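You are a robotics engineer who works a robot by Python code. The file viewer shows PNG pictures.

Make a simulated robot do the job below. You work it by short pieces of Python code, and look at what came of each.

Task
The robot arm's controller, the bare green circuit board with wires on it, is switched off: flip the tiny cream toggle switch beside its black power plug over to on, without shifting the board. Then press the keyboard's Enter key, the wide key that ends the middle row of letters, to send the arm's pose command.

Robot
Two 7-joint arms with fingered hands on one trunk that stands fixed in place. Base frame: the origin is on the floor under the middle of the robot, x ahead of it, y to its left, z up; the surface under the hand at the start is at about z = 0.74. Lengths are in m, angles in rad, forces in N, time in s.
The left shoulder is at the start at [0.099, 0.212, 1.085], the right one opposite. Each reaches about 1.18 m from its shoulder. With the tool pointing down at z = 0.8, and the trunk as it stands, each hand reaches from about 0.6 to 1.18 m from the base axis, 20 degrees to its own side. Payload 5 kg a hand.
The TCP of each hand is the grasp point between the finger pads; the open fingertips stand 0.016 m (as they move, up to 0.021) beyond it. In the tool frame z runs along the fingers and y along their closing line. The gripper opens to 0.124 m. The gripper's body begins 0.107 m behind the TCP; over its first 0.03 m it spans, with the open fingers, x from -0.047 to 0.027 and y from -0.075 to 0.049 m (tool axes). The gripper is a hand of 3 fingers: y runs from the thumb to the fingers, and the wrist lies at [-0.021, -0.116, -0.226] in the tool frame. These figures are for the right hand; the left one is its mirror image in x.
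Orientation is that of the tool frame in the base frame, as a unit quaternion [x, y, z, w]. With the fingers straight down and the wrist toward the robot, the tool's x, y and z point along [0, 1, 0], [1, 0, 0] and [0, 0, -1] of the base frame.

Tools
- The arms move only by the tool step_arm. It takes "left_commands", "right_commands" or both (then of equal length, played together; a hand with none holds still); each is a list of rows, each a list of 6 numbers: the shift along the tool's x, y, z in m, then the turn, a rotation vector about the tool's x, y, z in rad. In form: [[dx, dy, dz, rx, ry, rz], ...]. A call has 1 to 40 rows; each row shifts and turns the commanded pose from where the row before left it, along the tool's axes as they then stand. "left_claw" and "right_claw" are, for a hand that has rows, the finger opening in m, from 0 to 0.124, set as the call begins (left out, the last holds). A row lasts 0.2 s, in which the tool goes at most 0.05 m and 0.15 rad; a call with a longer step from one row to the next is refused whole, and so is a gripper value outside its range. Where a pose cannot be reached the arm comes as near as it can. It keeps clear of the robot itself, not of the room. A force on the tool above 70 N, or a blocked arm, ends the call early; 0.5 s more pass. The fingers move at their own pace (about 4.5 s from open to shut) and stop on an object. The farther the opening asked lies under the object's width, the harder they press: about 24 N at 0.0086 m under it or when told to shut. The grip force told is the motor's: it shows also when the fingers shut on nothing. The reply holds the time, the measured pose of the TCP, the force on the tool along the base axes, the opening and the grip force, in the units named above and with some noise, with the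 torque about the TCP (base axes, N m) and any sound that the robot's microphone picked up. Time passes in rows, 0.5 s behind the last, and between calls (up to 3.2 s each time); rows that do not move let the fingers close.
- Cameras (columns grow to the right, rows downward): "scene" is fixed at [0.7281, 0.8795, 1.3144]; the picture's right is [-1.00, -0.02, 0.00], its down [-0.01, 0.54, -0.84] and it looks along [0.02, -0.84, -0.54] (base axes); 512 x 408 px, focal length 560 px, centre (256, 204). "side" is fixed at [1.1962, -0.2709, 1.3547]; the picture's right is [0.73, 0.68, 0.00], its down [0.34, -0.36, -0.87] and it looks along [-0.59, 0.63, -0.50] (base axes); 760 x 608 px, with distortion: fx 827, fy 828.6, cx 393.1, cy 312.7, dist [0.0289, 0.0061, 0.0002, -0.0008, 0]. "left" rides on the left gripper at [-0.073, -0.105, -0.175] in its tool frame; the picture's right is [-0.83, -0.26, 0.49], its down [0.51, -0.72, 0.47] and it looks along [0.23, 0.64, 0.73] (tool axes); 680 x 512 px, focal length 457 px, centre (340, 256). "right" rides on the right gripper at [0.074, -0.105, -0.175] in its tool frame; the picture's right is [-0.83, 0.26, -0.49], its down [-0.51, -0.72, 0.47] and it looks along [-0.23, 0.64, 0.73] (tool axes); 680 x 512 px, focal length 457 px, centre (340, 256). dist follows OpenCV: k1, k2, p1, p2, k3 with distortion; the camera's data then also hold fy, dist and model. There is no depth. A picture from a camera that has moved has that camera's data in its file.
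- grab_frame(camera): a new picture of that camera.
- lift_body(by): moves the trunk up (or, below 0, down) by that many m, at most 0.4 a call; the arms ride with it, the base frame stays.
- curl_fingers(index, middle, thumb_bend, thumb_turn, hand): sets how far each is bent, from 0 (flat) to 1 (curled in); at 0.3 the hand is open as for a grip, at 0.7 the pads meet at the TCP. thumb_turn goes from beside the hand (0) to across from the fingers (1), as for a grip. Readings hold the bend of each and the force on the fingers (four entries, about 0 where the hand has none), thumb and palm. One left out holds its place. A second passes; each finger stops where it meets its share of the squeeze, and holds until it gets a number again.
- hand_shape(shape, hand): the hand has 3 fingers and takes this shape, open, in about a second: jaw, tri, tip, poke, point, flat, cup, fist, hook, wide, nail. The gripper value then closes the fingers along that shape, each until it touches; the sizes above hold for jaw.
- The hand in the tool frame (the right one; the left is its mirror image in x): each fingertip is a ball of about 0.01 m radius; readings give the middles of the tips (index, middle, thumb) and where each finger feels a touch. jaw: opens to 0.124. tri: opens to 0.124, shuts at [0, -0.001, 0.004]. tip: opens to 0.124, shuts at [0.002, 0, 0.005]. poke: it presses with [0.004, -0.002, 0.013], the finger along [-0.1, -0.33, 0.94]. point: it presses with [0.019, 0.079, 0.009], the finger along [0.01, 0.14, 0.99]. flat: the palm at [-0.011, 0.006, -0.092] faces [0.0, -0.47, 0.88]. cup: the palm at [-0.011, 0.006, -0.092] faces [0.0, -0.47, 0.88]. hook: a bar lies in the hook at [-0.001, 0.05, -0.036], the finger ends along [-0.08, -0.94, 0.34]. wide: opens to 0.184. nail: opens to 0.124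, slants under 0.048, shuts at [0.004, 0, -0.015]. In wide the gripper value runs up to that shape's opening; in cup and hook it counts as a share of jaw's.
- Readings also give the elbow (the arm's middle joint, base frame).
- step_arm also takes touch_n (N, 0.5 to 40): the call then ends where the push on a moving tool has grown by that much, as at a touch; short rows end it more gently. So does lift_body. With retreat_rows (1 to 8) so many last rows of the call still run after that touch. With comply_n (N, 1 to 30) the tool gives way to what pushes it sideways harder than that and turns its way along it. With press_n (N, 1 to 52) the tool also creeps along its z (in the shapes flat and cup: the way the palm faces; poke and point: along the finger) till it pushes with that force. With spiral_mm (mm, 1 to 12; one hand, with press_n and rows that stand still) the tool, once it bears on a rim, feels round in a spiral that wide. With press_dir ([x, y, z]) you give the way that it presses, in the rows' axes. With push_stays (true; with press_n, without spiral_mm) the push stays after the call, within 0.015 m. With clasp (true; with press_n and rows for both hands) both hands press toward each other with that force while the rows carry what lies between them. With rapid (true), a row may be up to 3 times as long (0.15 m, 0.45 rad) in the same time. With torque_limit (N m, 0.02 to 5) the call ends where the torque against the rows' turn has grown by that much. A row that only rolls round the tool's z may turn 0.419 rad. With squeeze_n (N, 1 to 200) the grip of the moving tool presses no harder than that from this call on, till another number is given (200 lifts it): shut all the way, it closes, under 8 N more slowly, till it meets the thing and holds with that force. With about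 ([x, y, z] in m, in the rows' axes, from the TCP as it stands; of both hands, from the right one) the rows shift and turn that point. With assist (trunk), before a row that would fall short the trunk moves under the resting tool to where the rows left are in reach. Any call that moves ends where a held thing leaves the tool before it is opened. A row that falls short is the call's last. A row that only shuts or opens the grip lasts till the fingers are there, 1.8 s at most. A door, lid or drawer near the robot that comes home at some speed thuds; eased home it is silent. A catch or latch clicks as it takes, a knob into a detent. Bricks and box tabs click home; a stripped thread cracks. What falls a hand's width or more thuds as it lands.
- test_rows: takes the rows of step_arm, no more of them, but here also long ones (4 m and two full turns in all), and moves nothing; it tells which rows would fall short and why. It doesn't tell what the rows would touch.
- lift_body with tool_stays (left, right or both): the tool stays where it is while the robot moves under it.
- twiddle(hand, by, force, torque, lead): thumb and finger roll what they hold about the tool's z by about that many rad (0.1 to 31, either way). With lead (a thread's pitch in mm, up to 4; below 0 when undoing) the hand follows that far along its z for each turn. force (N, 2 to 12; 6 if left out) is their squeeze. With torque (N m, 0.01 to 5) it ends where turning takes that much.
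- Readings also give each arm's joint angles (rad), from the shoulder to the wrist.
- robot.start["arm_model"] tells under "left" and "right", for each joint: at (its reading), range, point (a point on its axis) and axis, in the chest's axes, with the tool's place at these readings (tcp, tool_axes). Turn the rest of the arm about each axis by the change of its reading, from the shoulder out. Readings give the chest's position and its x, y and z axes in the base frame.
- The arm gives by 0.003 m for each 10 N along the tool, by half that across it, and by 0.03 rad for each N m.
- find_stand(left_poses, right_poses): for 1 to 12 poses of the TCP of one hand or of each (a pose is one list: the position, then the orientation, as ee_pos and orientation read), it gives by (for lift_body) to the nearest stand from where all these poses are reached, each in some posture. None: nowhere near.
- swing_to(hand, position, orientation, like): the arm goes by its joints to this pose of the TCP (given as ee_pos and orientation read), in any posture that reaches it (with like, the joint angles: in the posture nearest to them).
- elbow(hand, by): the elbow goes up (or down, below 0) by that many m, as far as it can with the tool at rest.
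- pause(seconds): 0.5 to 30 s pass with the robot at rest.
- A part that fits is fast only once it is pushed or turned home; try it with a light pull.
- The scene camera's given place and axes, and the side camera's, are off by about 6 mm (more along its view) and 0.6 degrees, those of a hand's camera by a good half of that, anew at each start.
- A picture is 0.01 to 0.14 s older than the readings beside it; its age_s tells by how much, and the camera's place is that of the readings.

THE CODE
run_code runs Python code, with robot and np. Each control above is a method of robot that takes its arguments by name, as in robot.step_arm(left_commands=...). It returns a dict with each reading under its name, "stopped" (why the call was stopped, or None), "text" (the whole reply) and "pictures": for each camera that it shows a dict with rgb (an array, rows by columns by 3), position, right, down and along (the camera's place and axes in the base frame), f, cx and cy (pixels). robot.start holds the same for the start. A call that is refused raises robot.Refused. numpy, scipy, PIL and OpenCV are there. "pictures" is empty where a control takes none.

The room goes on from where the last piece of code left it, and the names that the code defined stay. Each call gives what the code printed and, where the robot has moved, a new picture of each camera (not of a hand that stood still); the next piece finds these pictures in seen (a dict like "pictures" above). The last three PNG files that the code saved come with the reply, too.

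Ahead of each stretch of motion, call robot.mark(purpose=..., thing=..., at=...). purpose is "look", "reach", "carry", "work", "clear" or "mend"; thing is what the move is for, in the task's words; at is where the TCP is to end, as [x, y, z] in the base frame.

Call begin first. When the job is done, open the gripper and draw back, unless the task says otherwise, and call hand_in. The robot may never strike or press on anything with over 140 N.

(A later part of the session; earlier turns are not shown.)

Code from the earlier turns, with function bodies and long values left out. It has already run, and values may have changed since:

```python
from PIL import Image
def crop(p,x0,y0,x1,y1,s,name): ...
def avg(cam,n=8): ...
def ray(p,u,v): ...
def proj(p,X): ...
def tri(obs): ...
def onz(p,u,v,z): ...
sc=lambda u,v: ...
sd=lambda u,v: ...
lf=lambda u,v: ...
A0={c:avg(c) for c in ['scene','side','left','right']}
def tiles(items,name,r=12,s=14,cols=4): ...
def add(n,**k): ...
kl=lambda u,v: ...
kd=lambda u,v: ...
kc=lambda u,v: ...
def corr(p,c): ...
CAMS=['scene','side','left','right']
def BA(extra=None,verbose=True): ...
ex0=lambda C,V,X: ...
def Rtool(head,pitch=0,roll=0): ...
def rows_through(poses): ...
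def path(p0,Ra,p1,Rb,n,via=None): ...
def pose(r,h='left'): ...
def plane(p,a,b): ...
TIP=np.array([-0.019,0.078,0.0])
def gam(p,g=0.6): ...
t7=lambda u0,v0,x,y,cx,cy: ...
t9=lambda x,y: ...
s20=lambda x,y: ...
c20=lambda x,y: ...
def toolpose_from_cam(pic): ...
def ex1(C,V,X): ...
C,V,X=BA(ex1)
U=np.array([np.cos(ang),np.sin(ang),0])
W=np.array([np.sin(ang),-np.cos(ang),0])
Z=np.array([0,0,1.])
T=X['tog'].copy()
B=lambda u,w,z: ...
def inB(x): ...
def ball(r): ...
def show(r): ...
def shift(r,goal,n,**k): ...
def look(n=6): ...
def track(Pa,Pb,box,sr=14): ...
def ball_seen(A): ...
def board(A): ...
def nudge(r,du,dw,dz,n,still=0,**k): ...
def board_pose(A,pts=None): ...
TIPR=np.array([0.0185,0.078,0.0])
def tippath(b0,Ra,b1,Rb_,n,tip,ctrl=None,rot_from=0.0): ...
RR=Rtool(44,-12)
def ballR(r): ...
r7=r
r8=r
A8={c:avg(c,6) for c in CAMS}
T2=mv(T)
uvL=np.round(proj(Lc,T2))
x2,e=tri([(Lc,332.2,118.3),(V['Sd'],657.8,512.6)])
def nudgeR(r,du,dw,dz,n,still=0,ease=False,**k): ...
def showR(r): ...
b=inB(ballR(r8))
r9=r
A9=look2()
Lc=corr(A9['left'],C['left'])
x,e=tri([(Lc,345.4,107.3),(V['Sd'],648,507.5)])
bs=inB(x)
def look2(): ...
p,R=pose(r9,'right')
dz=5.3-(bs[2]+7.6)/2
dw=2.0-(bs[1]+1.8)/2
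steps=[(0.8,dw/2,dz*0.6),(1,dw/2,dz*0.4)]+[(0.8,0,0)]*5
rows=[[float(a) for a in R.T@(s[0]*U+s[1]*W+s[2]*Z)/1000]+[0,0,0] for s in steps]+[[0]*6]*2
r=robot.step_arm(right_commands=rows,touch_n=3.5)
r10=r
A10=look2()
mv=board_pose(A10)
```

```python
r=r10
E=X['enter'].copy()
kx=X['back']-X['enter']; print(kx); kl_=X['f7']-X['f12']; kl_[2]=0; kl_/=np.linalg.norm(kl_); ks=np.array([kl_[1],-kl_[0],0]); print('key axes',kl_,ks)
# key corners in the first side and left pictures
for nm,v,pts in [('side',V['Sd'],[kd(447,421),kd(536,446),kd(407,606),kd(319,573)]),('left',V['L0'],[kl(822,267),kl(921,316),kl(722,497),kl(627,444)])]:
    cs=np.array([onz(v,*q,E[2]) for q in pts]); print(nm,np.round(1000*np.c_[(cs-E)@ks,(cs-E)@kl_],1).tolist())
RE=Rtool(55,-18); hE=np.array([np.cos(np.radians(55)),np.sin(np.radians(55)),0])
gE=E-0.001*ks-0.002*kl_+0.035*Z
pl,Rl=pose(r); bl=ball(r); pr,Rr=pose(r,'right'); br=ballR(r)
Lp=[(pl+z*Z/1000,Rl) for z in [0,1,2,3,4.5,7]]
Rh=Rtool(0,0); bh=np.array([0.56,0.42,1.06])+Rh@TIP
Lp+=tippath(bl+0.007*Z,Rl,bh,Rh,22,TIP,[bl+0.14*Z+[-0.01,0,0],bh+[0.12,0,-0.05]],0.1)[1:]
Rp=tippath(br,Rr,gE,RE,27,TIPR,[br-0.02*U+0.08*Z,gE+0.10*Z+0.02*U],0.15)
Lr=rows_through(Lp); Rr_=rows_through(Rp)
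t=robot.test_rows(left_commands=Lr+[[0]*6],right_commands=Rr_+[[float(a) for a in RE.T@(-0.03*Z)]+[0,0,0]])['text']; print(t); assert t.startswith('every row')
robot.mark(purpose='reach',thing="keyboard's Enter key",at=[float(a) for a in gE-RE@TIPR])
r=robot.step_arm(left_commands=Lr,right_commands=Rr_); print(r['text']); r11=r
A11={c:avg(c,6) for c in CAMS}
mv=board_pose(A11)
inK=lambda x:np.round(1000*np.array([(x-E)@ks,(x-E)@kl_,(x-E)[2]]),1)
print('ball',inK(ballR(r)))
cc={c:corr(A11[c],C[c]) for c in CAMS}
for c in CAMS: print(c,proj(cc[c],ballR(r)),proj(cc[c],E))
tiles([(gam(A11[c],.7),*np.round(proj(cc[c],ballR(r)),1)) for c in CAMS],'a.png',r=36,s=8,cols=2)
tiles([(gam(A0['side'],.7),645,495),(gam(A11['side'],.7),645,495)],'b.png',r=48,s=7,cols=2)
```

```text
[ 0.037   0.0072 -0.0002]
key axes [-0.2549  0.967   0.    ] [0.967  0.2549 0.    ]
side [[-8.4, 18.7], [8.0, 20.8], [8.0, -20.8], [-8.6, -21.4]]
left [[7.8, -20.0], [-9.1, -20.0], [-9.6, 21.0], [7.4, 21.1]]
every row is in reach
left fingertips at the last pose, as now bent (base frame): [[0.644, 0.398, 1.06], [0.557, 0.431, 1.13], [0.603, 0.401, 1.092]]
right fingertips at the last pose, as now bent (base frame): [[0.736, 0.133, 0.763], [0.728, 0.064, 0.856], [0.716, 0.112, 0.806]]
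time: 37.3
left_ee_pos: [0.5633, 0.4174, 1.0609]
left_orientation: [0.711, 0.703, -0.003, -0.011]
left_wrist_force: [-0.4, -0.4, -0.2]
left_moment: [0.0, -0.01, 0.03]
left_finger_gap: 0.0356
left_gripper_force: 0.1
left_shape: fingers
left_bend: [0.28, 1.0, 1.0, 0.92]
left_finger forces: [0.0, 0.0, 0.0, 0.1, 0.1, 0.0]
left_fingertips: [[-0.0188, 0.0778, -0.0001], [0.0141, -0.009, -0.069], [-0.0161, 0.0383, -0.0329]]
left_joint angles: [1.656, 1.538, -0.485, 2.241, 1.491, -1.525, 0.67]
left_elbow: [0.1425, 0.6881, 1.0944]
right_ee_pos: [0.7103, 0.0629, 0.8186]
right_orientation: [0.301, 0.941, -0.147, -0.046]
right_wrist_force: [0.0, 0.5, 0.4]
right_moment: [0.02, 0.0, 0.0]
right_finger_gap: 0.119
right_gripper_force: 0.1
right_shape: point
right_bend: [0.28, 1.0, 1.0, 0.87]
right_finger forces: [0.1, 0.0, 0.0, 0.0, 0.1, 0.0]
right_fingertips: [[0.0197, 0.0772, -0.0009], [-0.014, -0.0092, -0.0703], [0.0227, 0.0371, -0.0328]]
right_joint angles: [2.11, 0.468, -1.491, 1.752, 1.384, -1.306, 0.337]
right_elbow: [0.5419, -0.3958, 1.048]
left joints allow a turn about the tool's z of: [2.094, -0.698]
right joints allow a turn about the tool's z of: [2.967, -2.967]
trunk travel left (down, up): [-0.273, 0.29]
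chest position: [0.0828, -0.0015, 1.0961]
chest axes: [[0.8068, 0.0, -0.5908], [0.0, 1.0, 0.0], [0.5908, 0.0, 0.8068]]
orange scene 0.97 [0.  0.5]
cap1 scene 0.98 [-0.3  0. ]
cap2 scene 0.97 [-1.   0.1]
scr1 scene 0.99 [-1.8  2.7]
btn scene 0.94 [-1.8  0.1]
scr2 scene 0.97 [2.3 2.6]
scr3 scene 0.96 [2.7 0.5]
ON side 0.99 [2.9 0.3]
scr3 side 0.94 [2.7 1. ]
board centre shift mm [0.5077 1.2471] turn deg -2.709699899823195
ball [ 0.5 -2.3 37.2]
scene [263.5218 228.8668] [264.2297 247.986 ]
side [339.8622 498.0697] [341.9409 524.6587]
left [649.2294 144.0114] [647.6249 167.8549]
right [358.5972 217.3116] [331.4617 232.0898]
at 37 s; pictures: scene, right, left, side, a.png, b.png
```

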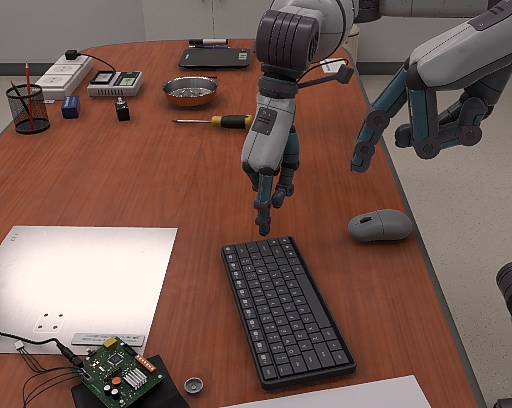

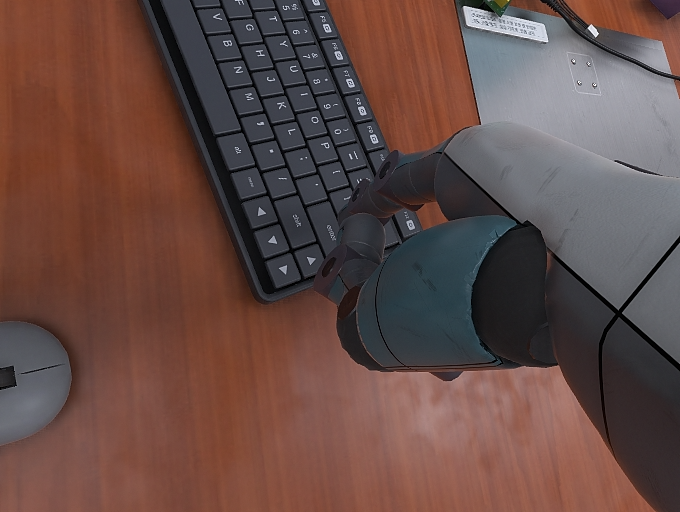

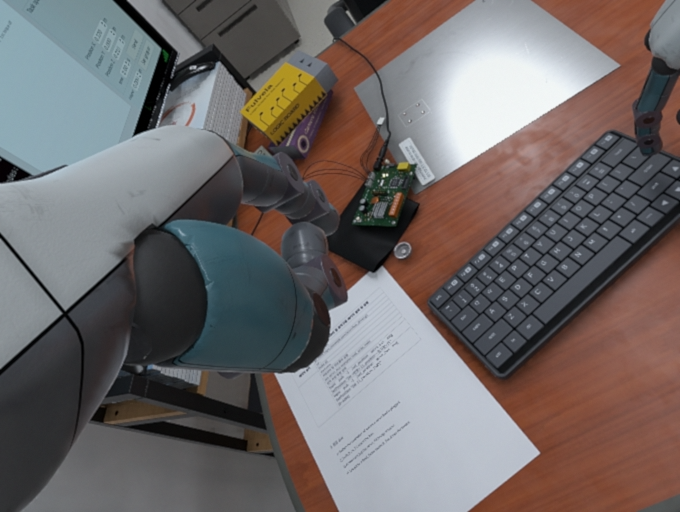

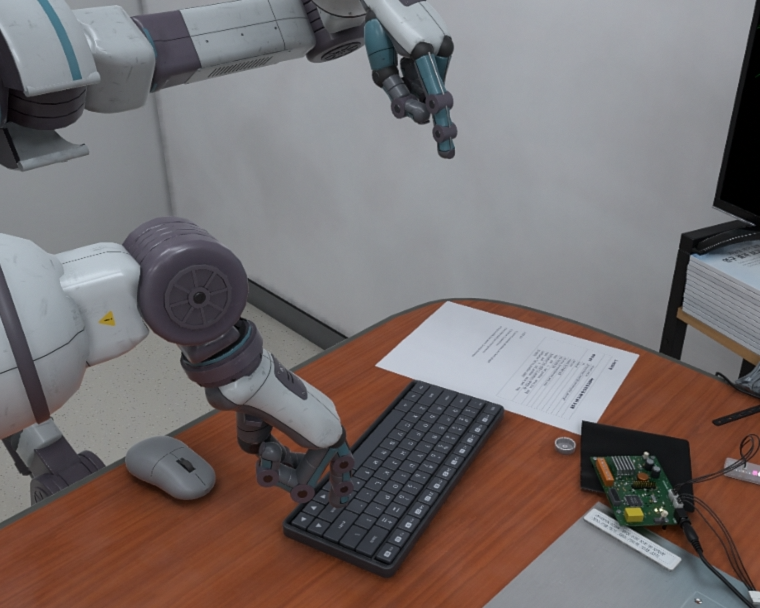

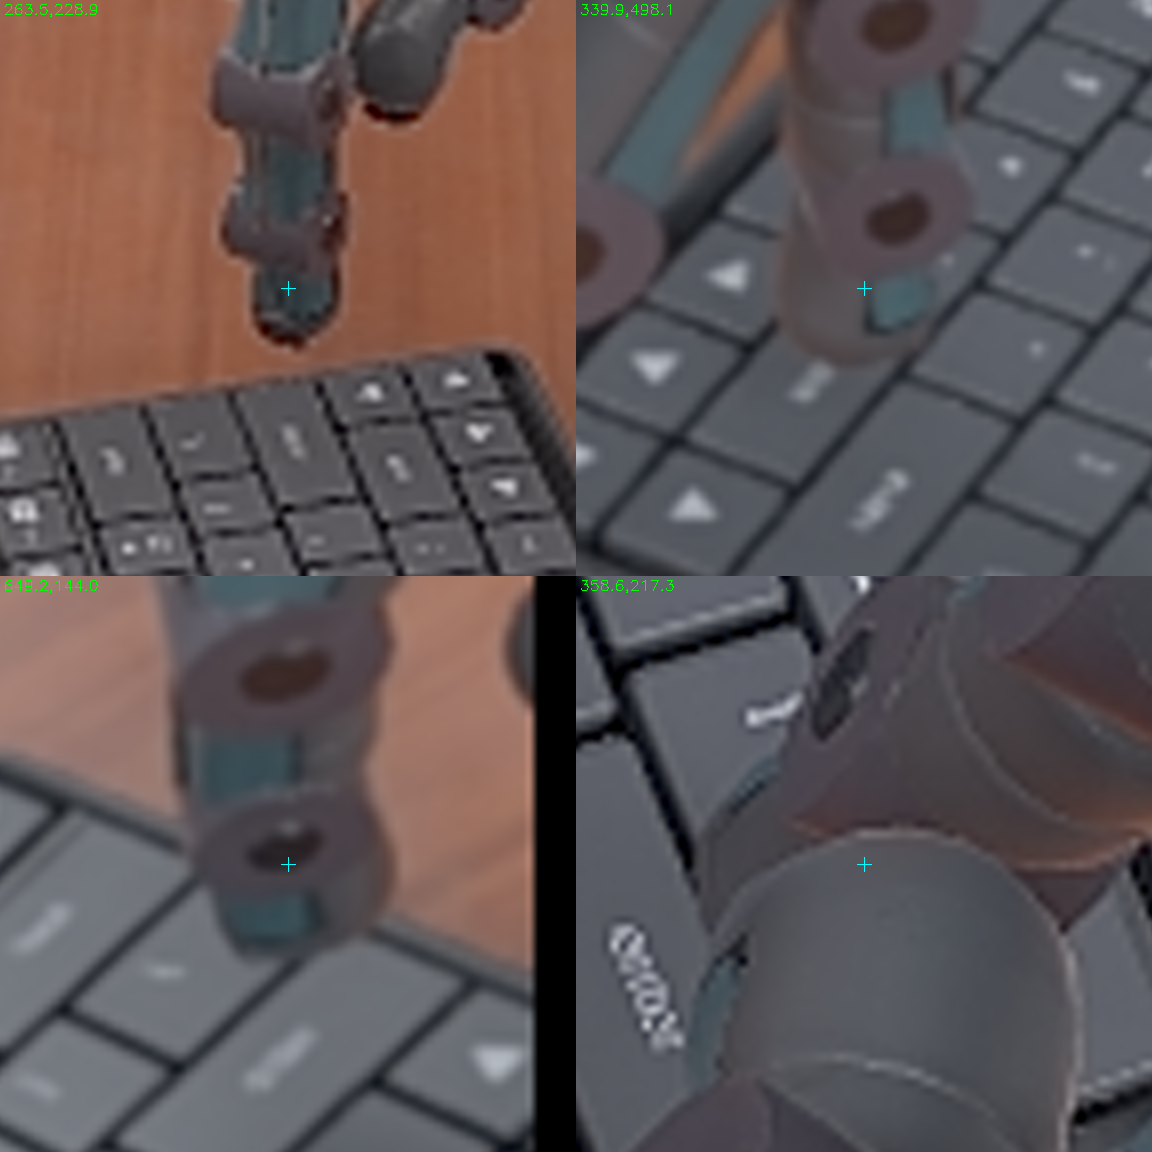

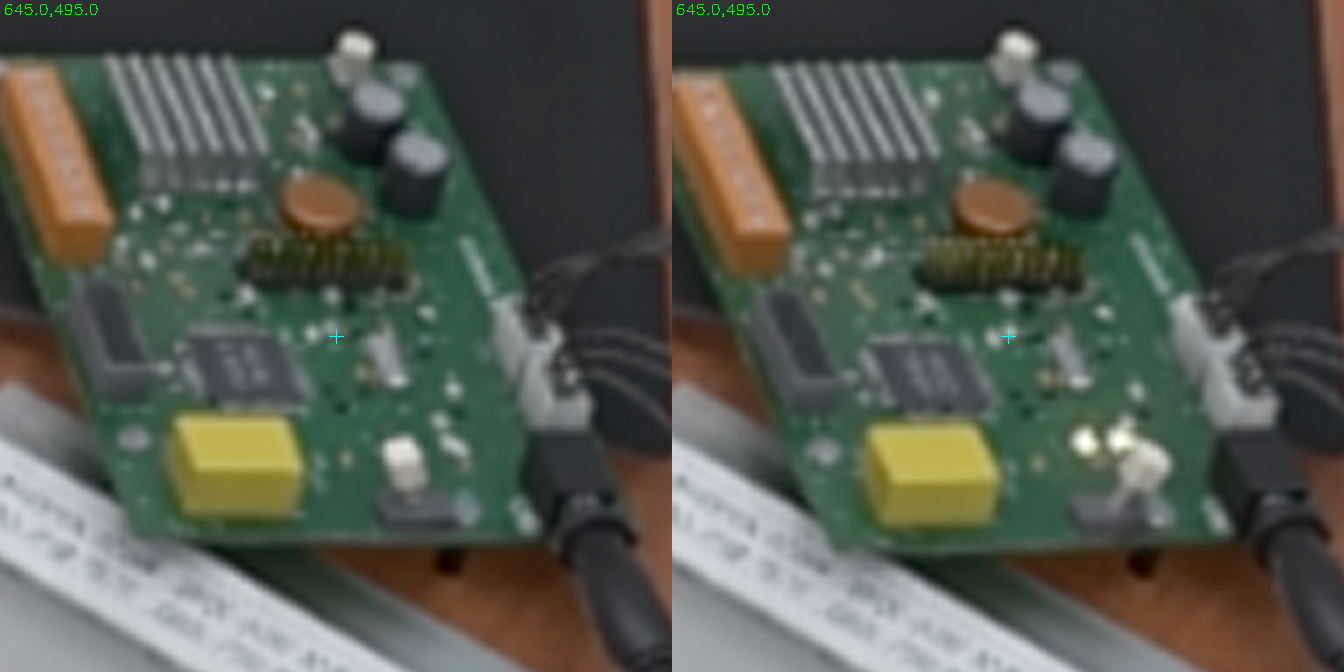

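```python
x,e=tri([(cc['scene'],264.5,229.2),(cc['side'],338.7,498.1),(cc['left'],650.8,144)]); print(inK(x),e)
robot.mark(purpose='reach',thing="keyboard's Enter key",at=[float(a) for a in E+0.016*Z-RE@TIPR])
r=nudgeR(r11,0,0,-20,5,ease=True); showR(r); r12=r
print('ball',inK(ballR(r)))
A12={c:avg(c,6) for c in CAMS}; cc={c:corr(A12[c],C[c]) for c in CAMS}
tiles([(gam(A12[c],.7),*np.round(proj(cc[c],ballR(r)),1)) for c in CAMS[:3]],'a.png',r=26,s=9,cols=3)
```

```text
[-0.8 -2.6 36.8] [array([-0.2, -0.3]), array([-0.1,  0. ]), array([-0.1,  0.6])]
stopped None ballR [-318.4    2.     7.9] ballL [-198.3 -251.4  294.7] {'left_wrist_force': [-0.5, 0.2, -0.1], 'left_finger forces': [0.1, 0.1, 0.0, 0.0, 0.0, 0.0], 'right_wrist_force': [0.1, -0.3, 0.8], 'right_finger forces': [0.1, 0.1, 0.1, 0.0, 0.0, 0.1]} [0.0197, 0.0772, -0.0009]
['time: 38.6']
ball [-2.5 -2.2 14.7]
at 39 s; pictures: scene, right, side, a.png
```

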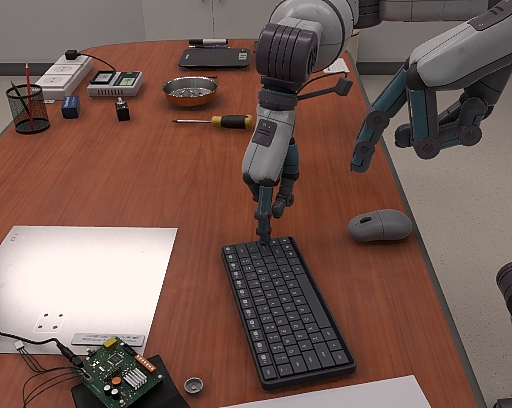

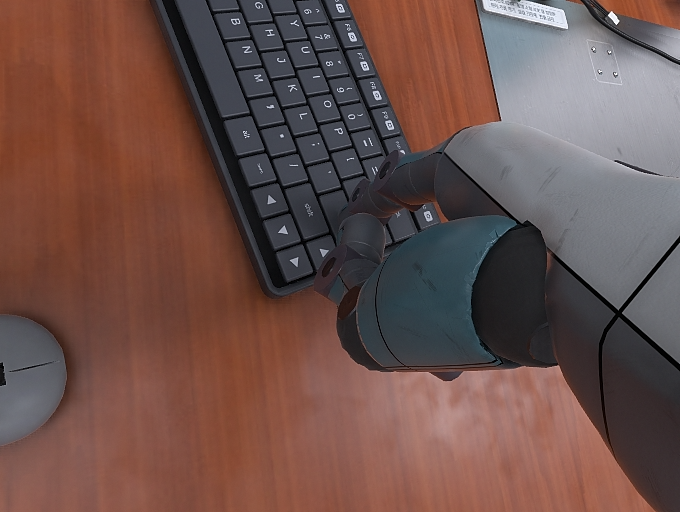

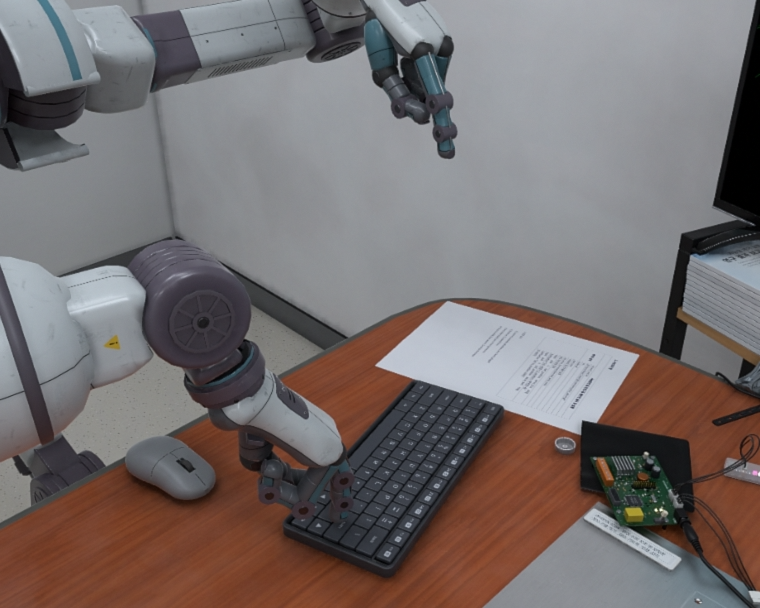

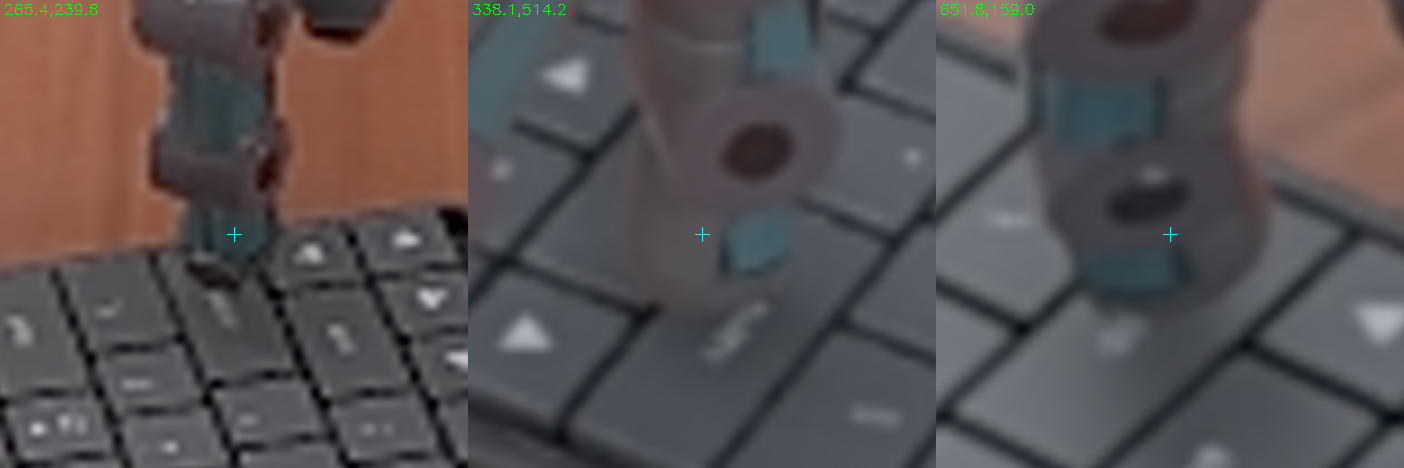

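```python
x,e=tri([(cc['scene'],264.9,239.6),(cc['side'],338.4,513.7),(cc['left'],650.8,158)]); print(inK(x),e)
p,R=pose(r12,'right')
row=lambda mm:[float(a) for a in R.T@(Z*mm/1000)]+[0,0,0]
robot.mark(purpose='work',thing="keyboard's Enter key",at=[float(a) for a in E+0.008*Z-RE@TIPR])
r=robot.step_arm(right_commands=[row(-1.2)]*10+[row(7),row(12),row(12)],touch_n=2.5,retreat_rows=3); showR(r); r13=r
print('ball',inK(ballR(r)))
A13={c:avg(c,6) for c in CAMS}
a=np.hstack([np.asarray(A['left']['rgb'])[0:190,0:190] for A in (A0,A12,A13)]).astype(np.uint8)
Image.fromarray(a).resize((a.shape[1]*3,a.shape[0]*3),Image.BICUBIC).save('a.png')
tiles([(gam(A12['side'],.7),645,495),(gam(A13['side'],.7),645,495)],'b.png',r=48,s=7,cols=2)
```

```text
[-1.7 -2.2 15.6] [array([ 0. , -0.1]), array([0.4, 0.1]), array([0.3, 0.2])]
stopped None ballR [-317.3    3.1   31. ] ballL [-198.4 -251.5  294.7] {'left_wrist_force': [0.4, 0.5, -0.4], 'left_finger forces': [0.0, 0.0, 0.0, 0.1, 0.1, 0.1], 'right_wrist_force': [0.1, 0.0, 0.4], 'right_finger forces': [0.0, 0.1, 0.1, 0.0, 0.0, 0.0], 'a touch in row 9; it went on from row 11': ''} [0.0197, 0.0772, -0.0009]
['time: 42.1', 'a touch in row 9; it went on from row 11', 'heard: click']
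ball [-1.  -2.7 37.9]
at 42 s; pictures: scene, right, side, a.png, b.png
```

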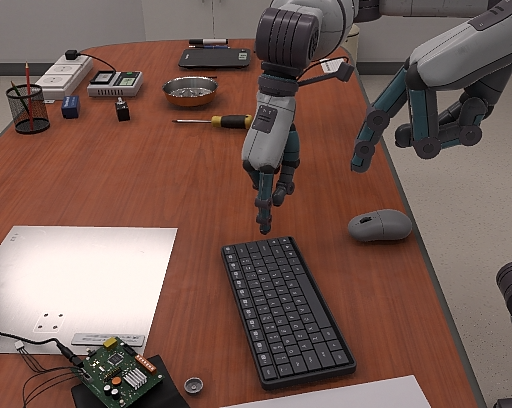

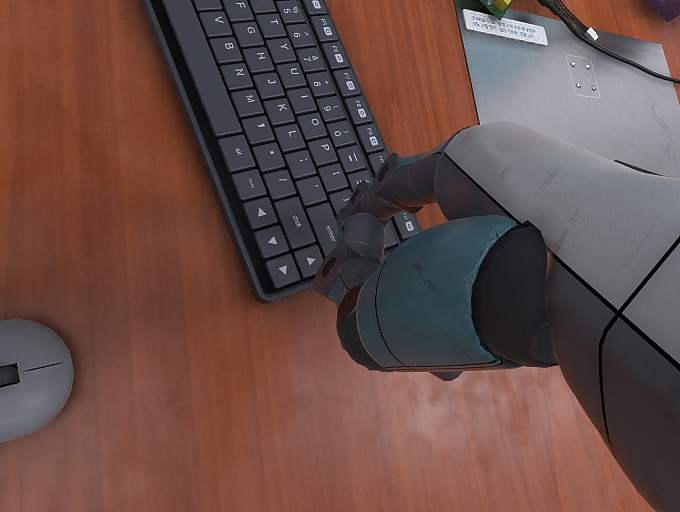

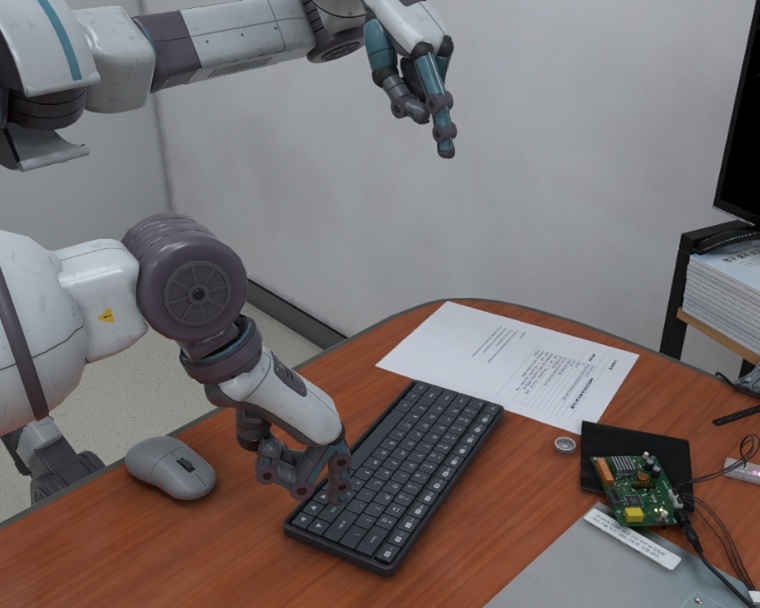

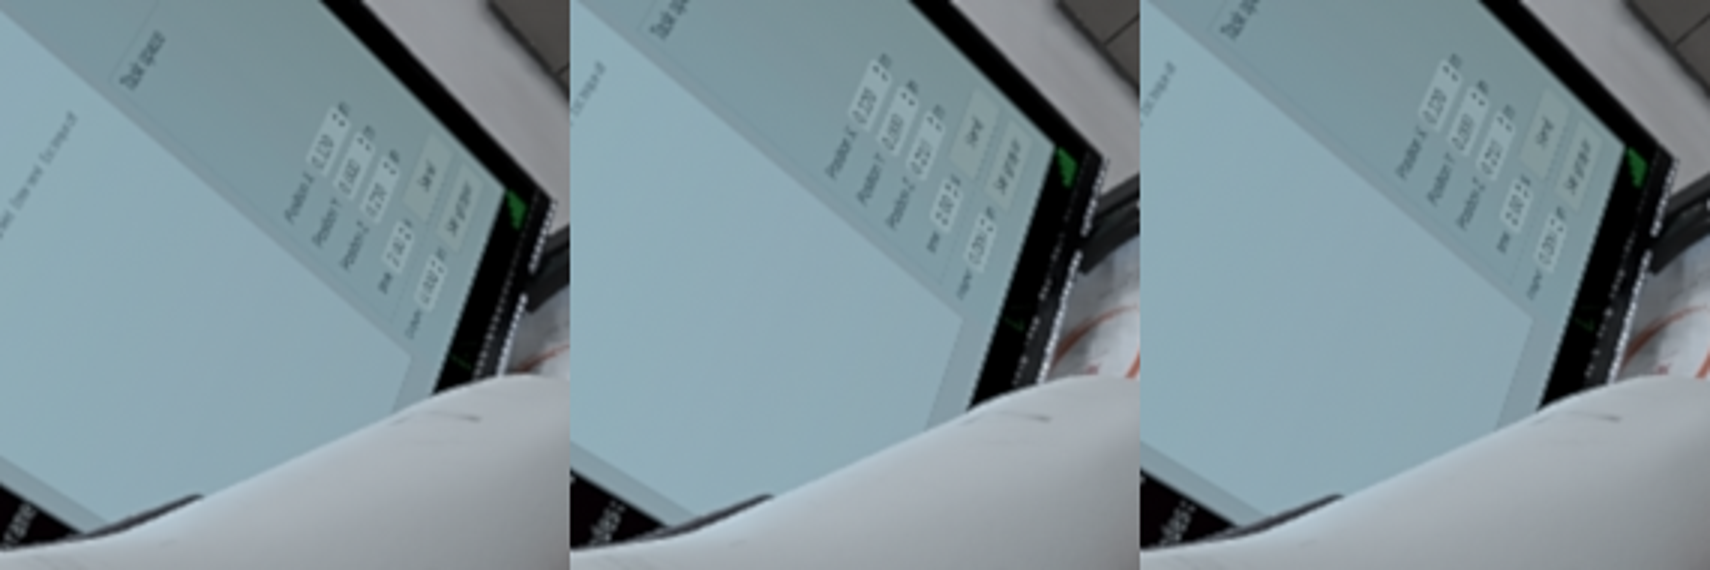

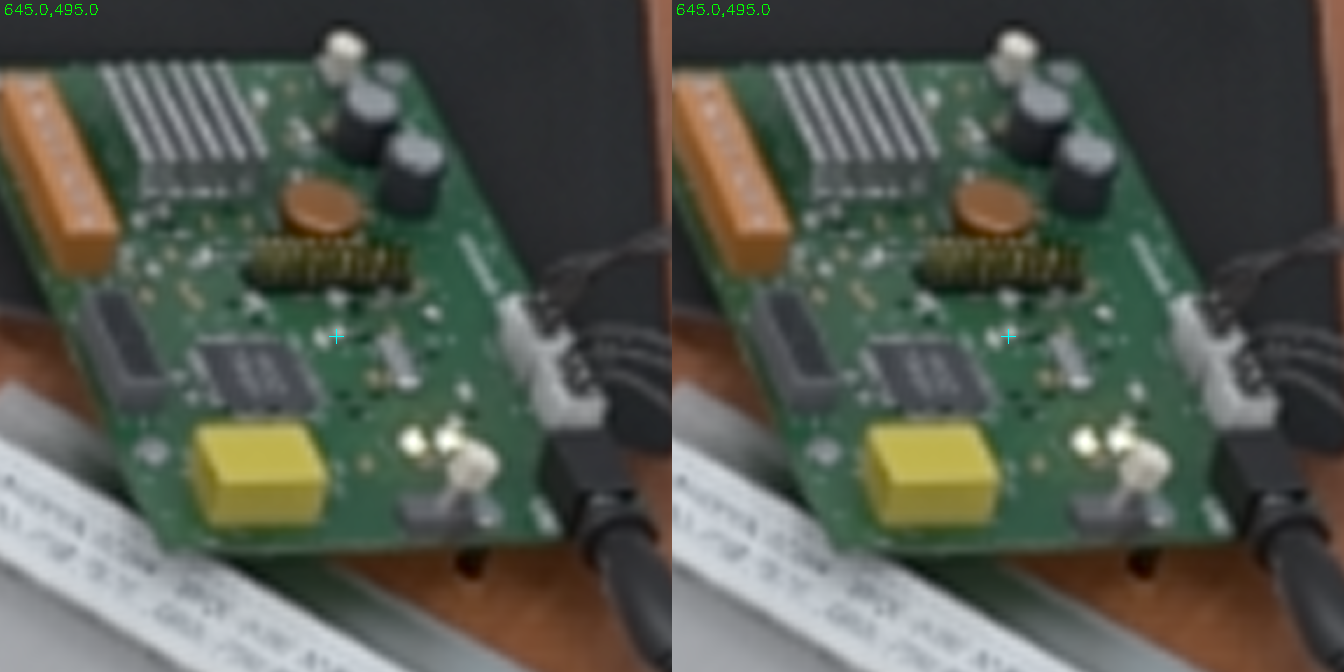

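```python
p,R=pose(r13,'right'); goal=np.array([0.72,-0.06,0.99]); Rg=Rtool(35,0)
rows=rows_through(path(p,R,goal,Rg,11,via=p+[0,-0.01,0.12]))
t=robot.test_rows(right_commands=rows)['text']; assert t.startswith('every row'),t
robot.mark(purpose='clear',thing="keyboard's Enter key",at=[float(a) for a in goal])
r=robot.step_arm(right_commands=rows); print(r['stopped'])
r=robot.hand_shape(shape='jaw',hand='right'); r=robot.hand_shape(shape='jaw',hand='left')
print(r['left_finger_gap'],r['right_finger_gap'])
A14={c:avg(c,6) for c in ['scene','side']}
mv=board_pose(A14); print('keyboard',track(A0['side'],A14['side'],(300,480,420,560),4),track(A0['scene'],A14['scene'],(250,320,340,380),4))
tiles([(gam(A0['side'],.7),645,495),(gam(A14['side'],.7),645,495),(gam(A0['side'],.7),342,524),(gam(A14['side'],.7),342,524)],'a.png',r=48,s=5,cols=2)
```

```text
None
0.1133 0.1174
orange scene 0.97 [0.  0.5]
cap1 scene 0.98 [-0.3  0. ]
cap2 scene 0.97 [-1.   0.1]
scr1 scene 0.99 [-1.8  2.7]
btn scene 0.94 [-1.8  0.1]
scr2 scene 0.97 [2.3 2.6]
scr3 scene 0.96 [2.7 0.5]
ON side 0.99 [2.9 0.3]
scr3 side 0.95 [2.7 1. ]
board centre shift mm [0.5077 1.2471] turn deg -2.709699899823195
keyboard (array([0., 0.]), 1.0) (array([0., 0.]), 1.0)
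at 53 s; pictures: scene, right, left, side, a.png
```

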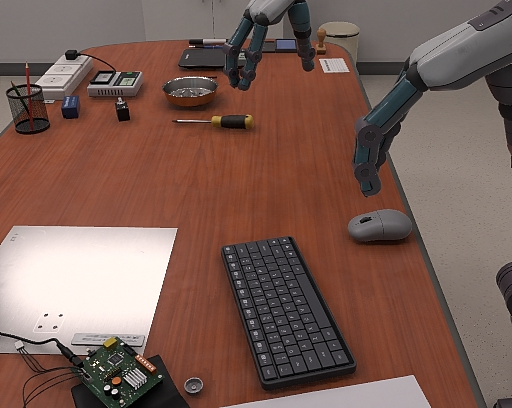

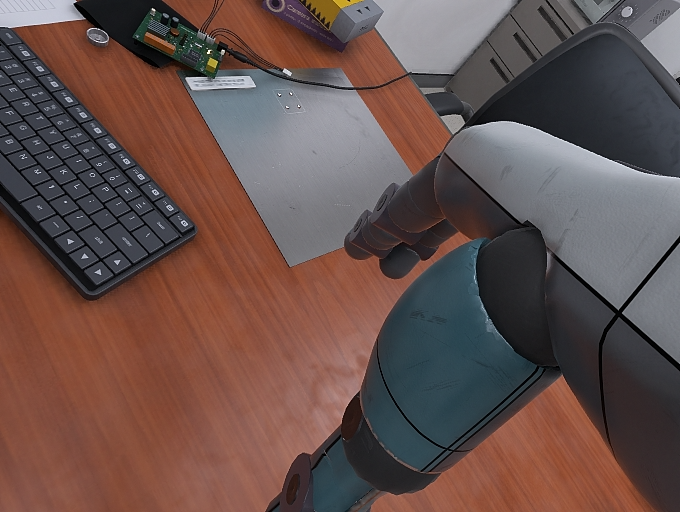

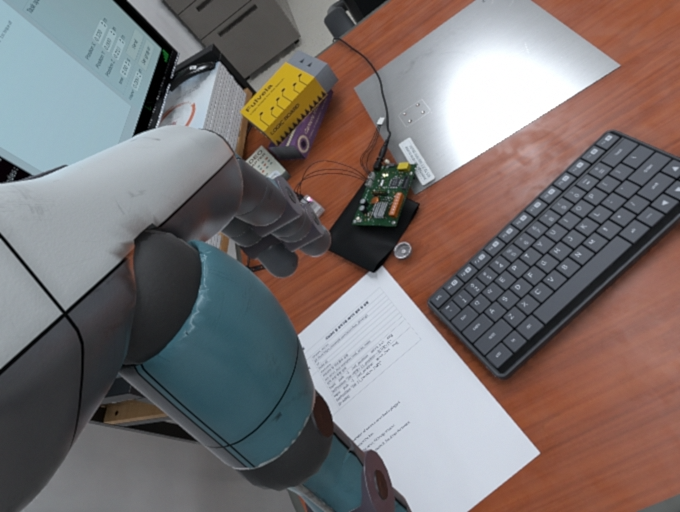

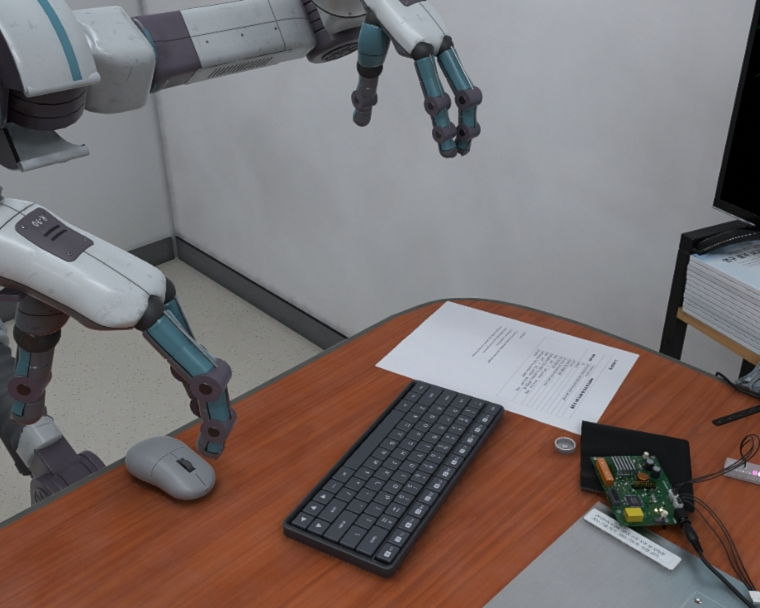

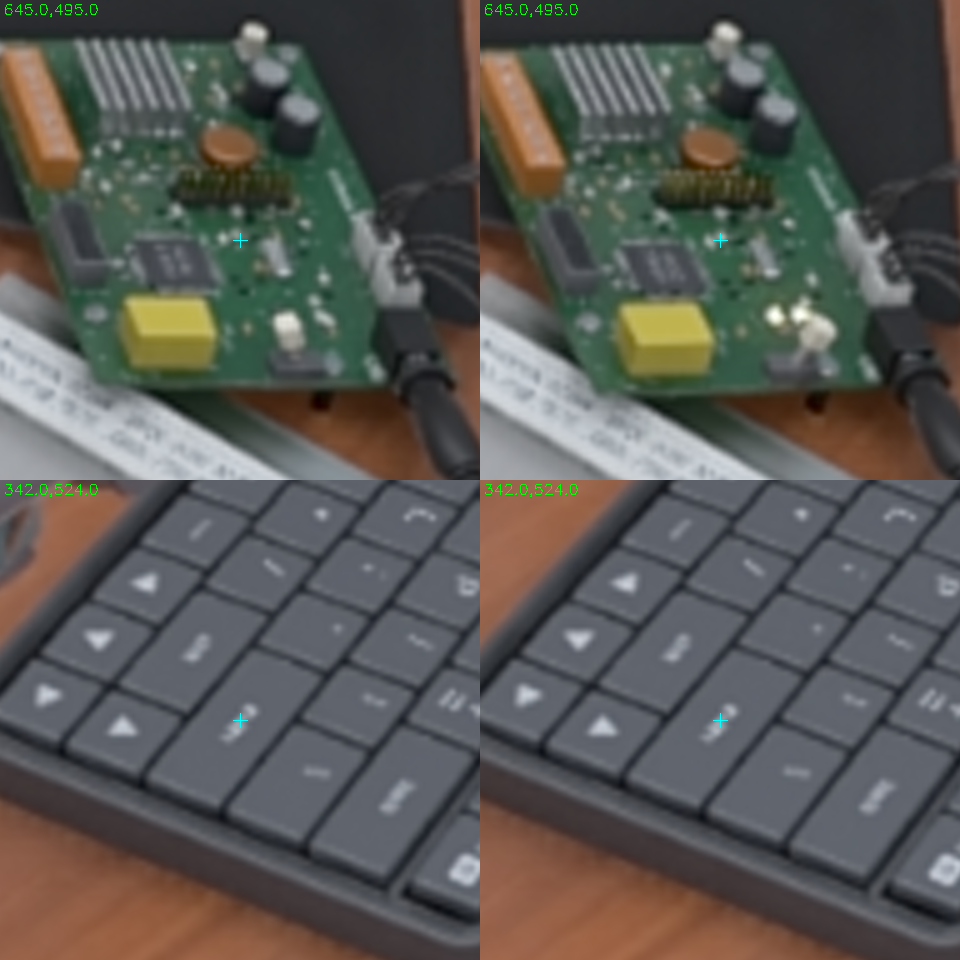

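Request:
hand_in()

```text
Handed in.
```

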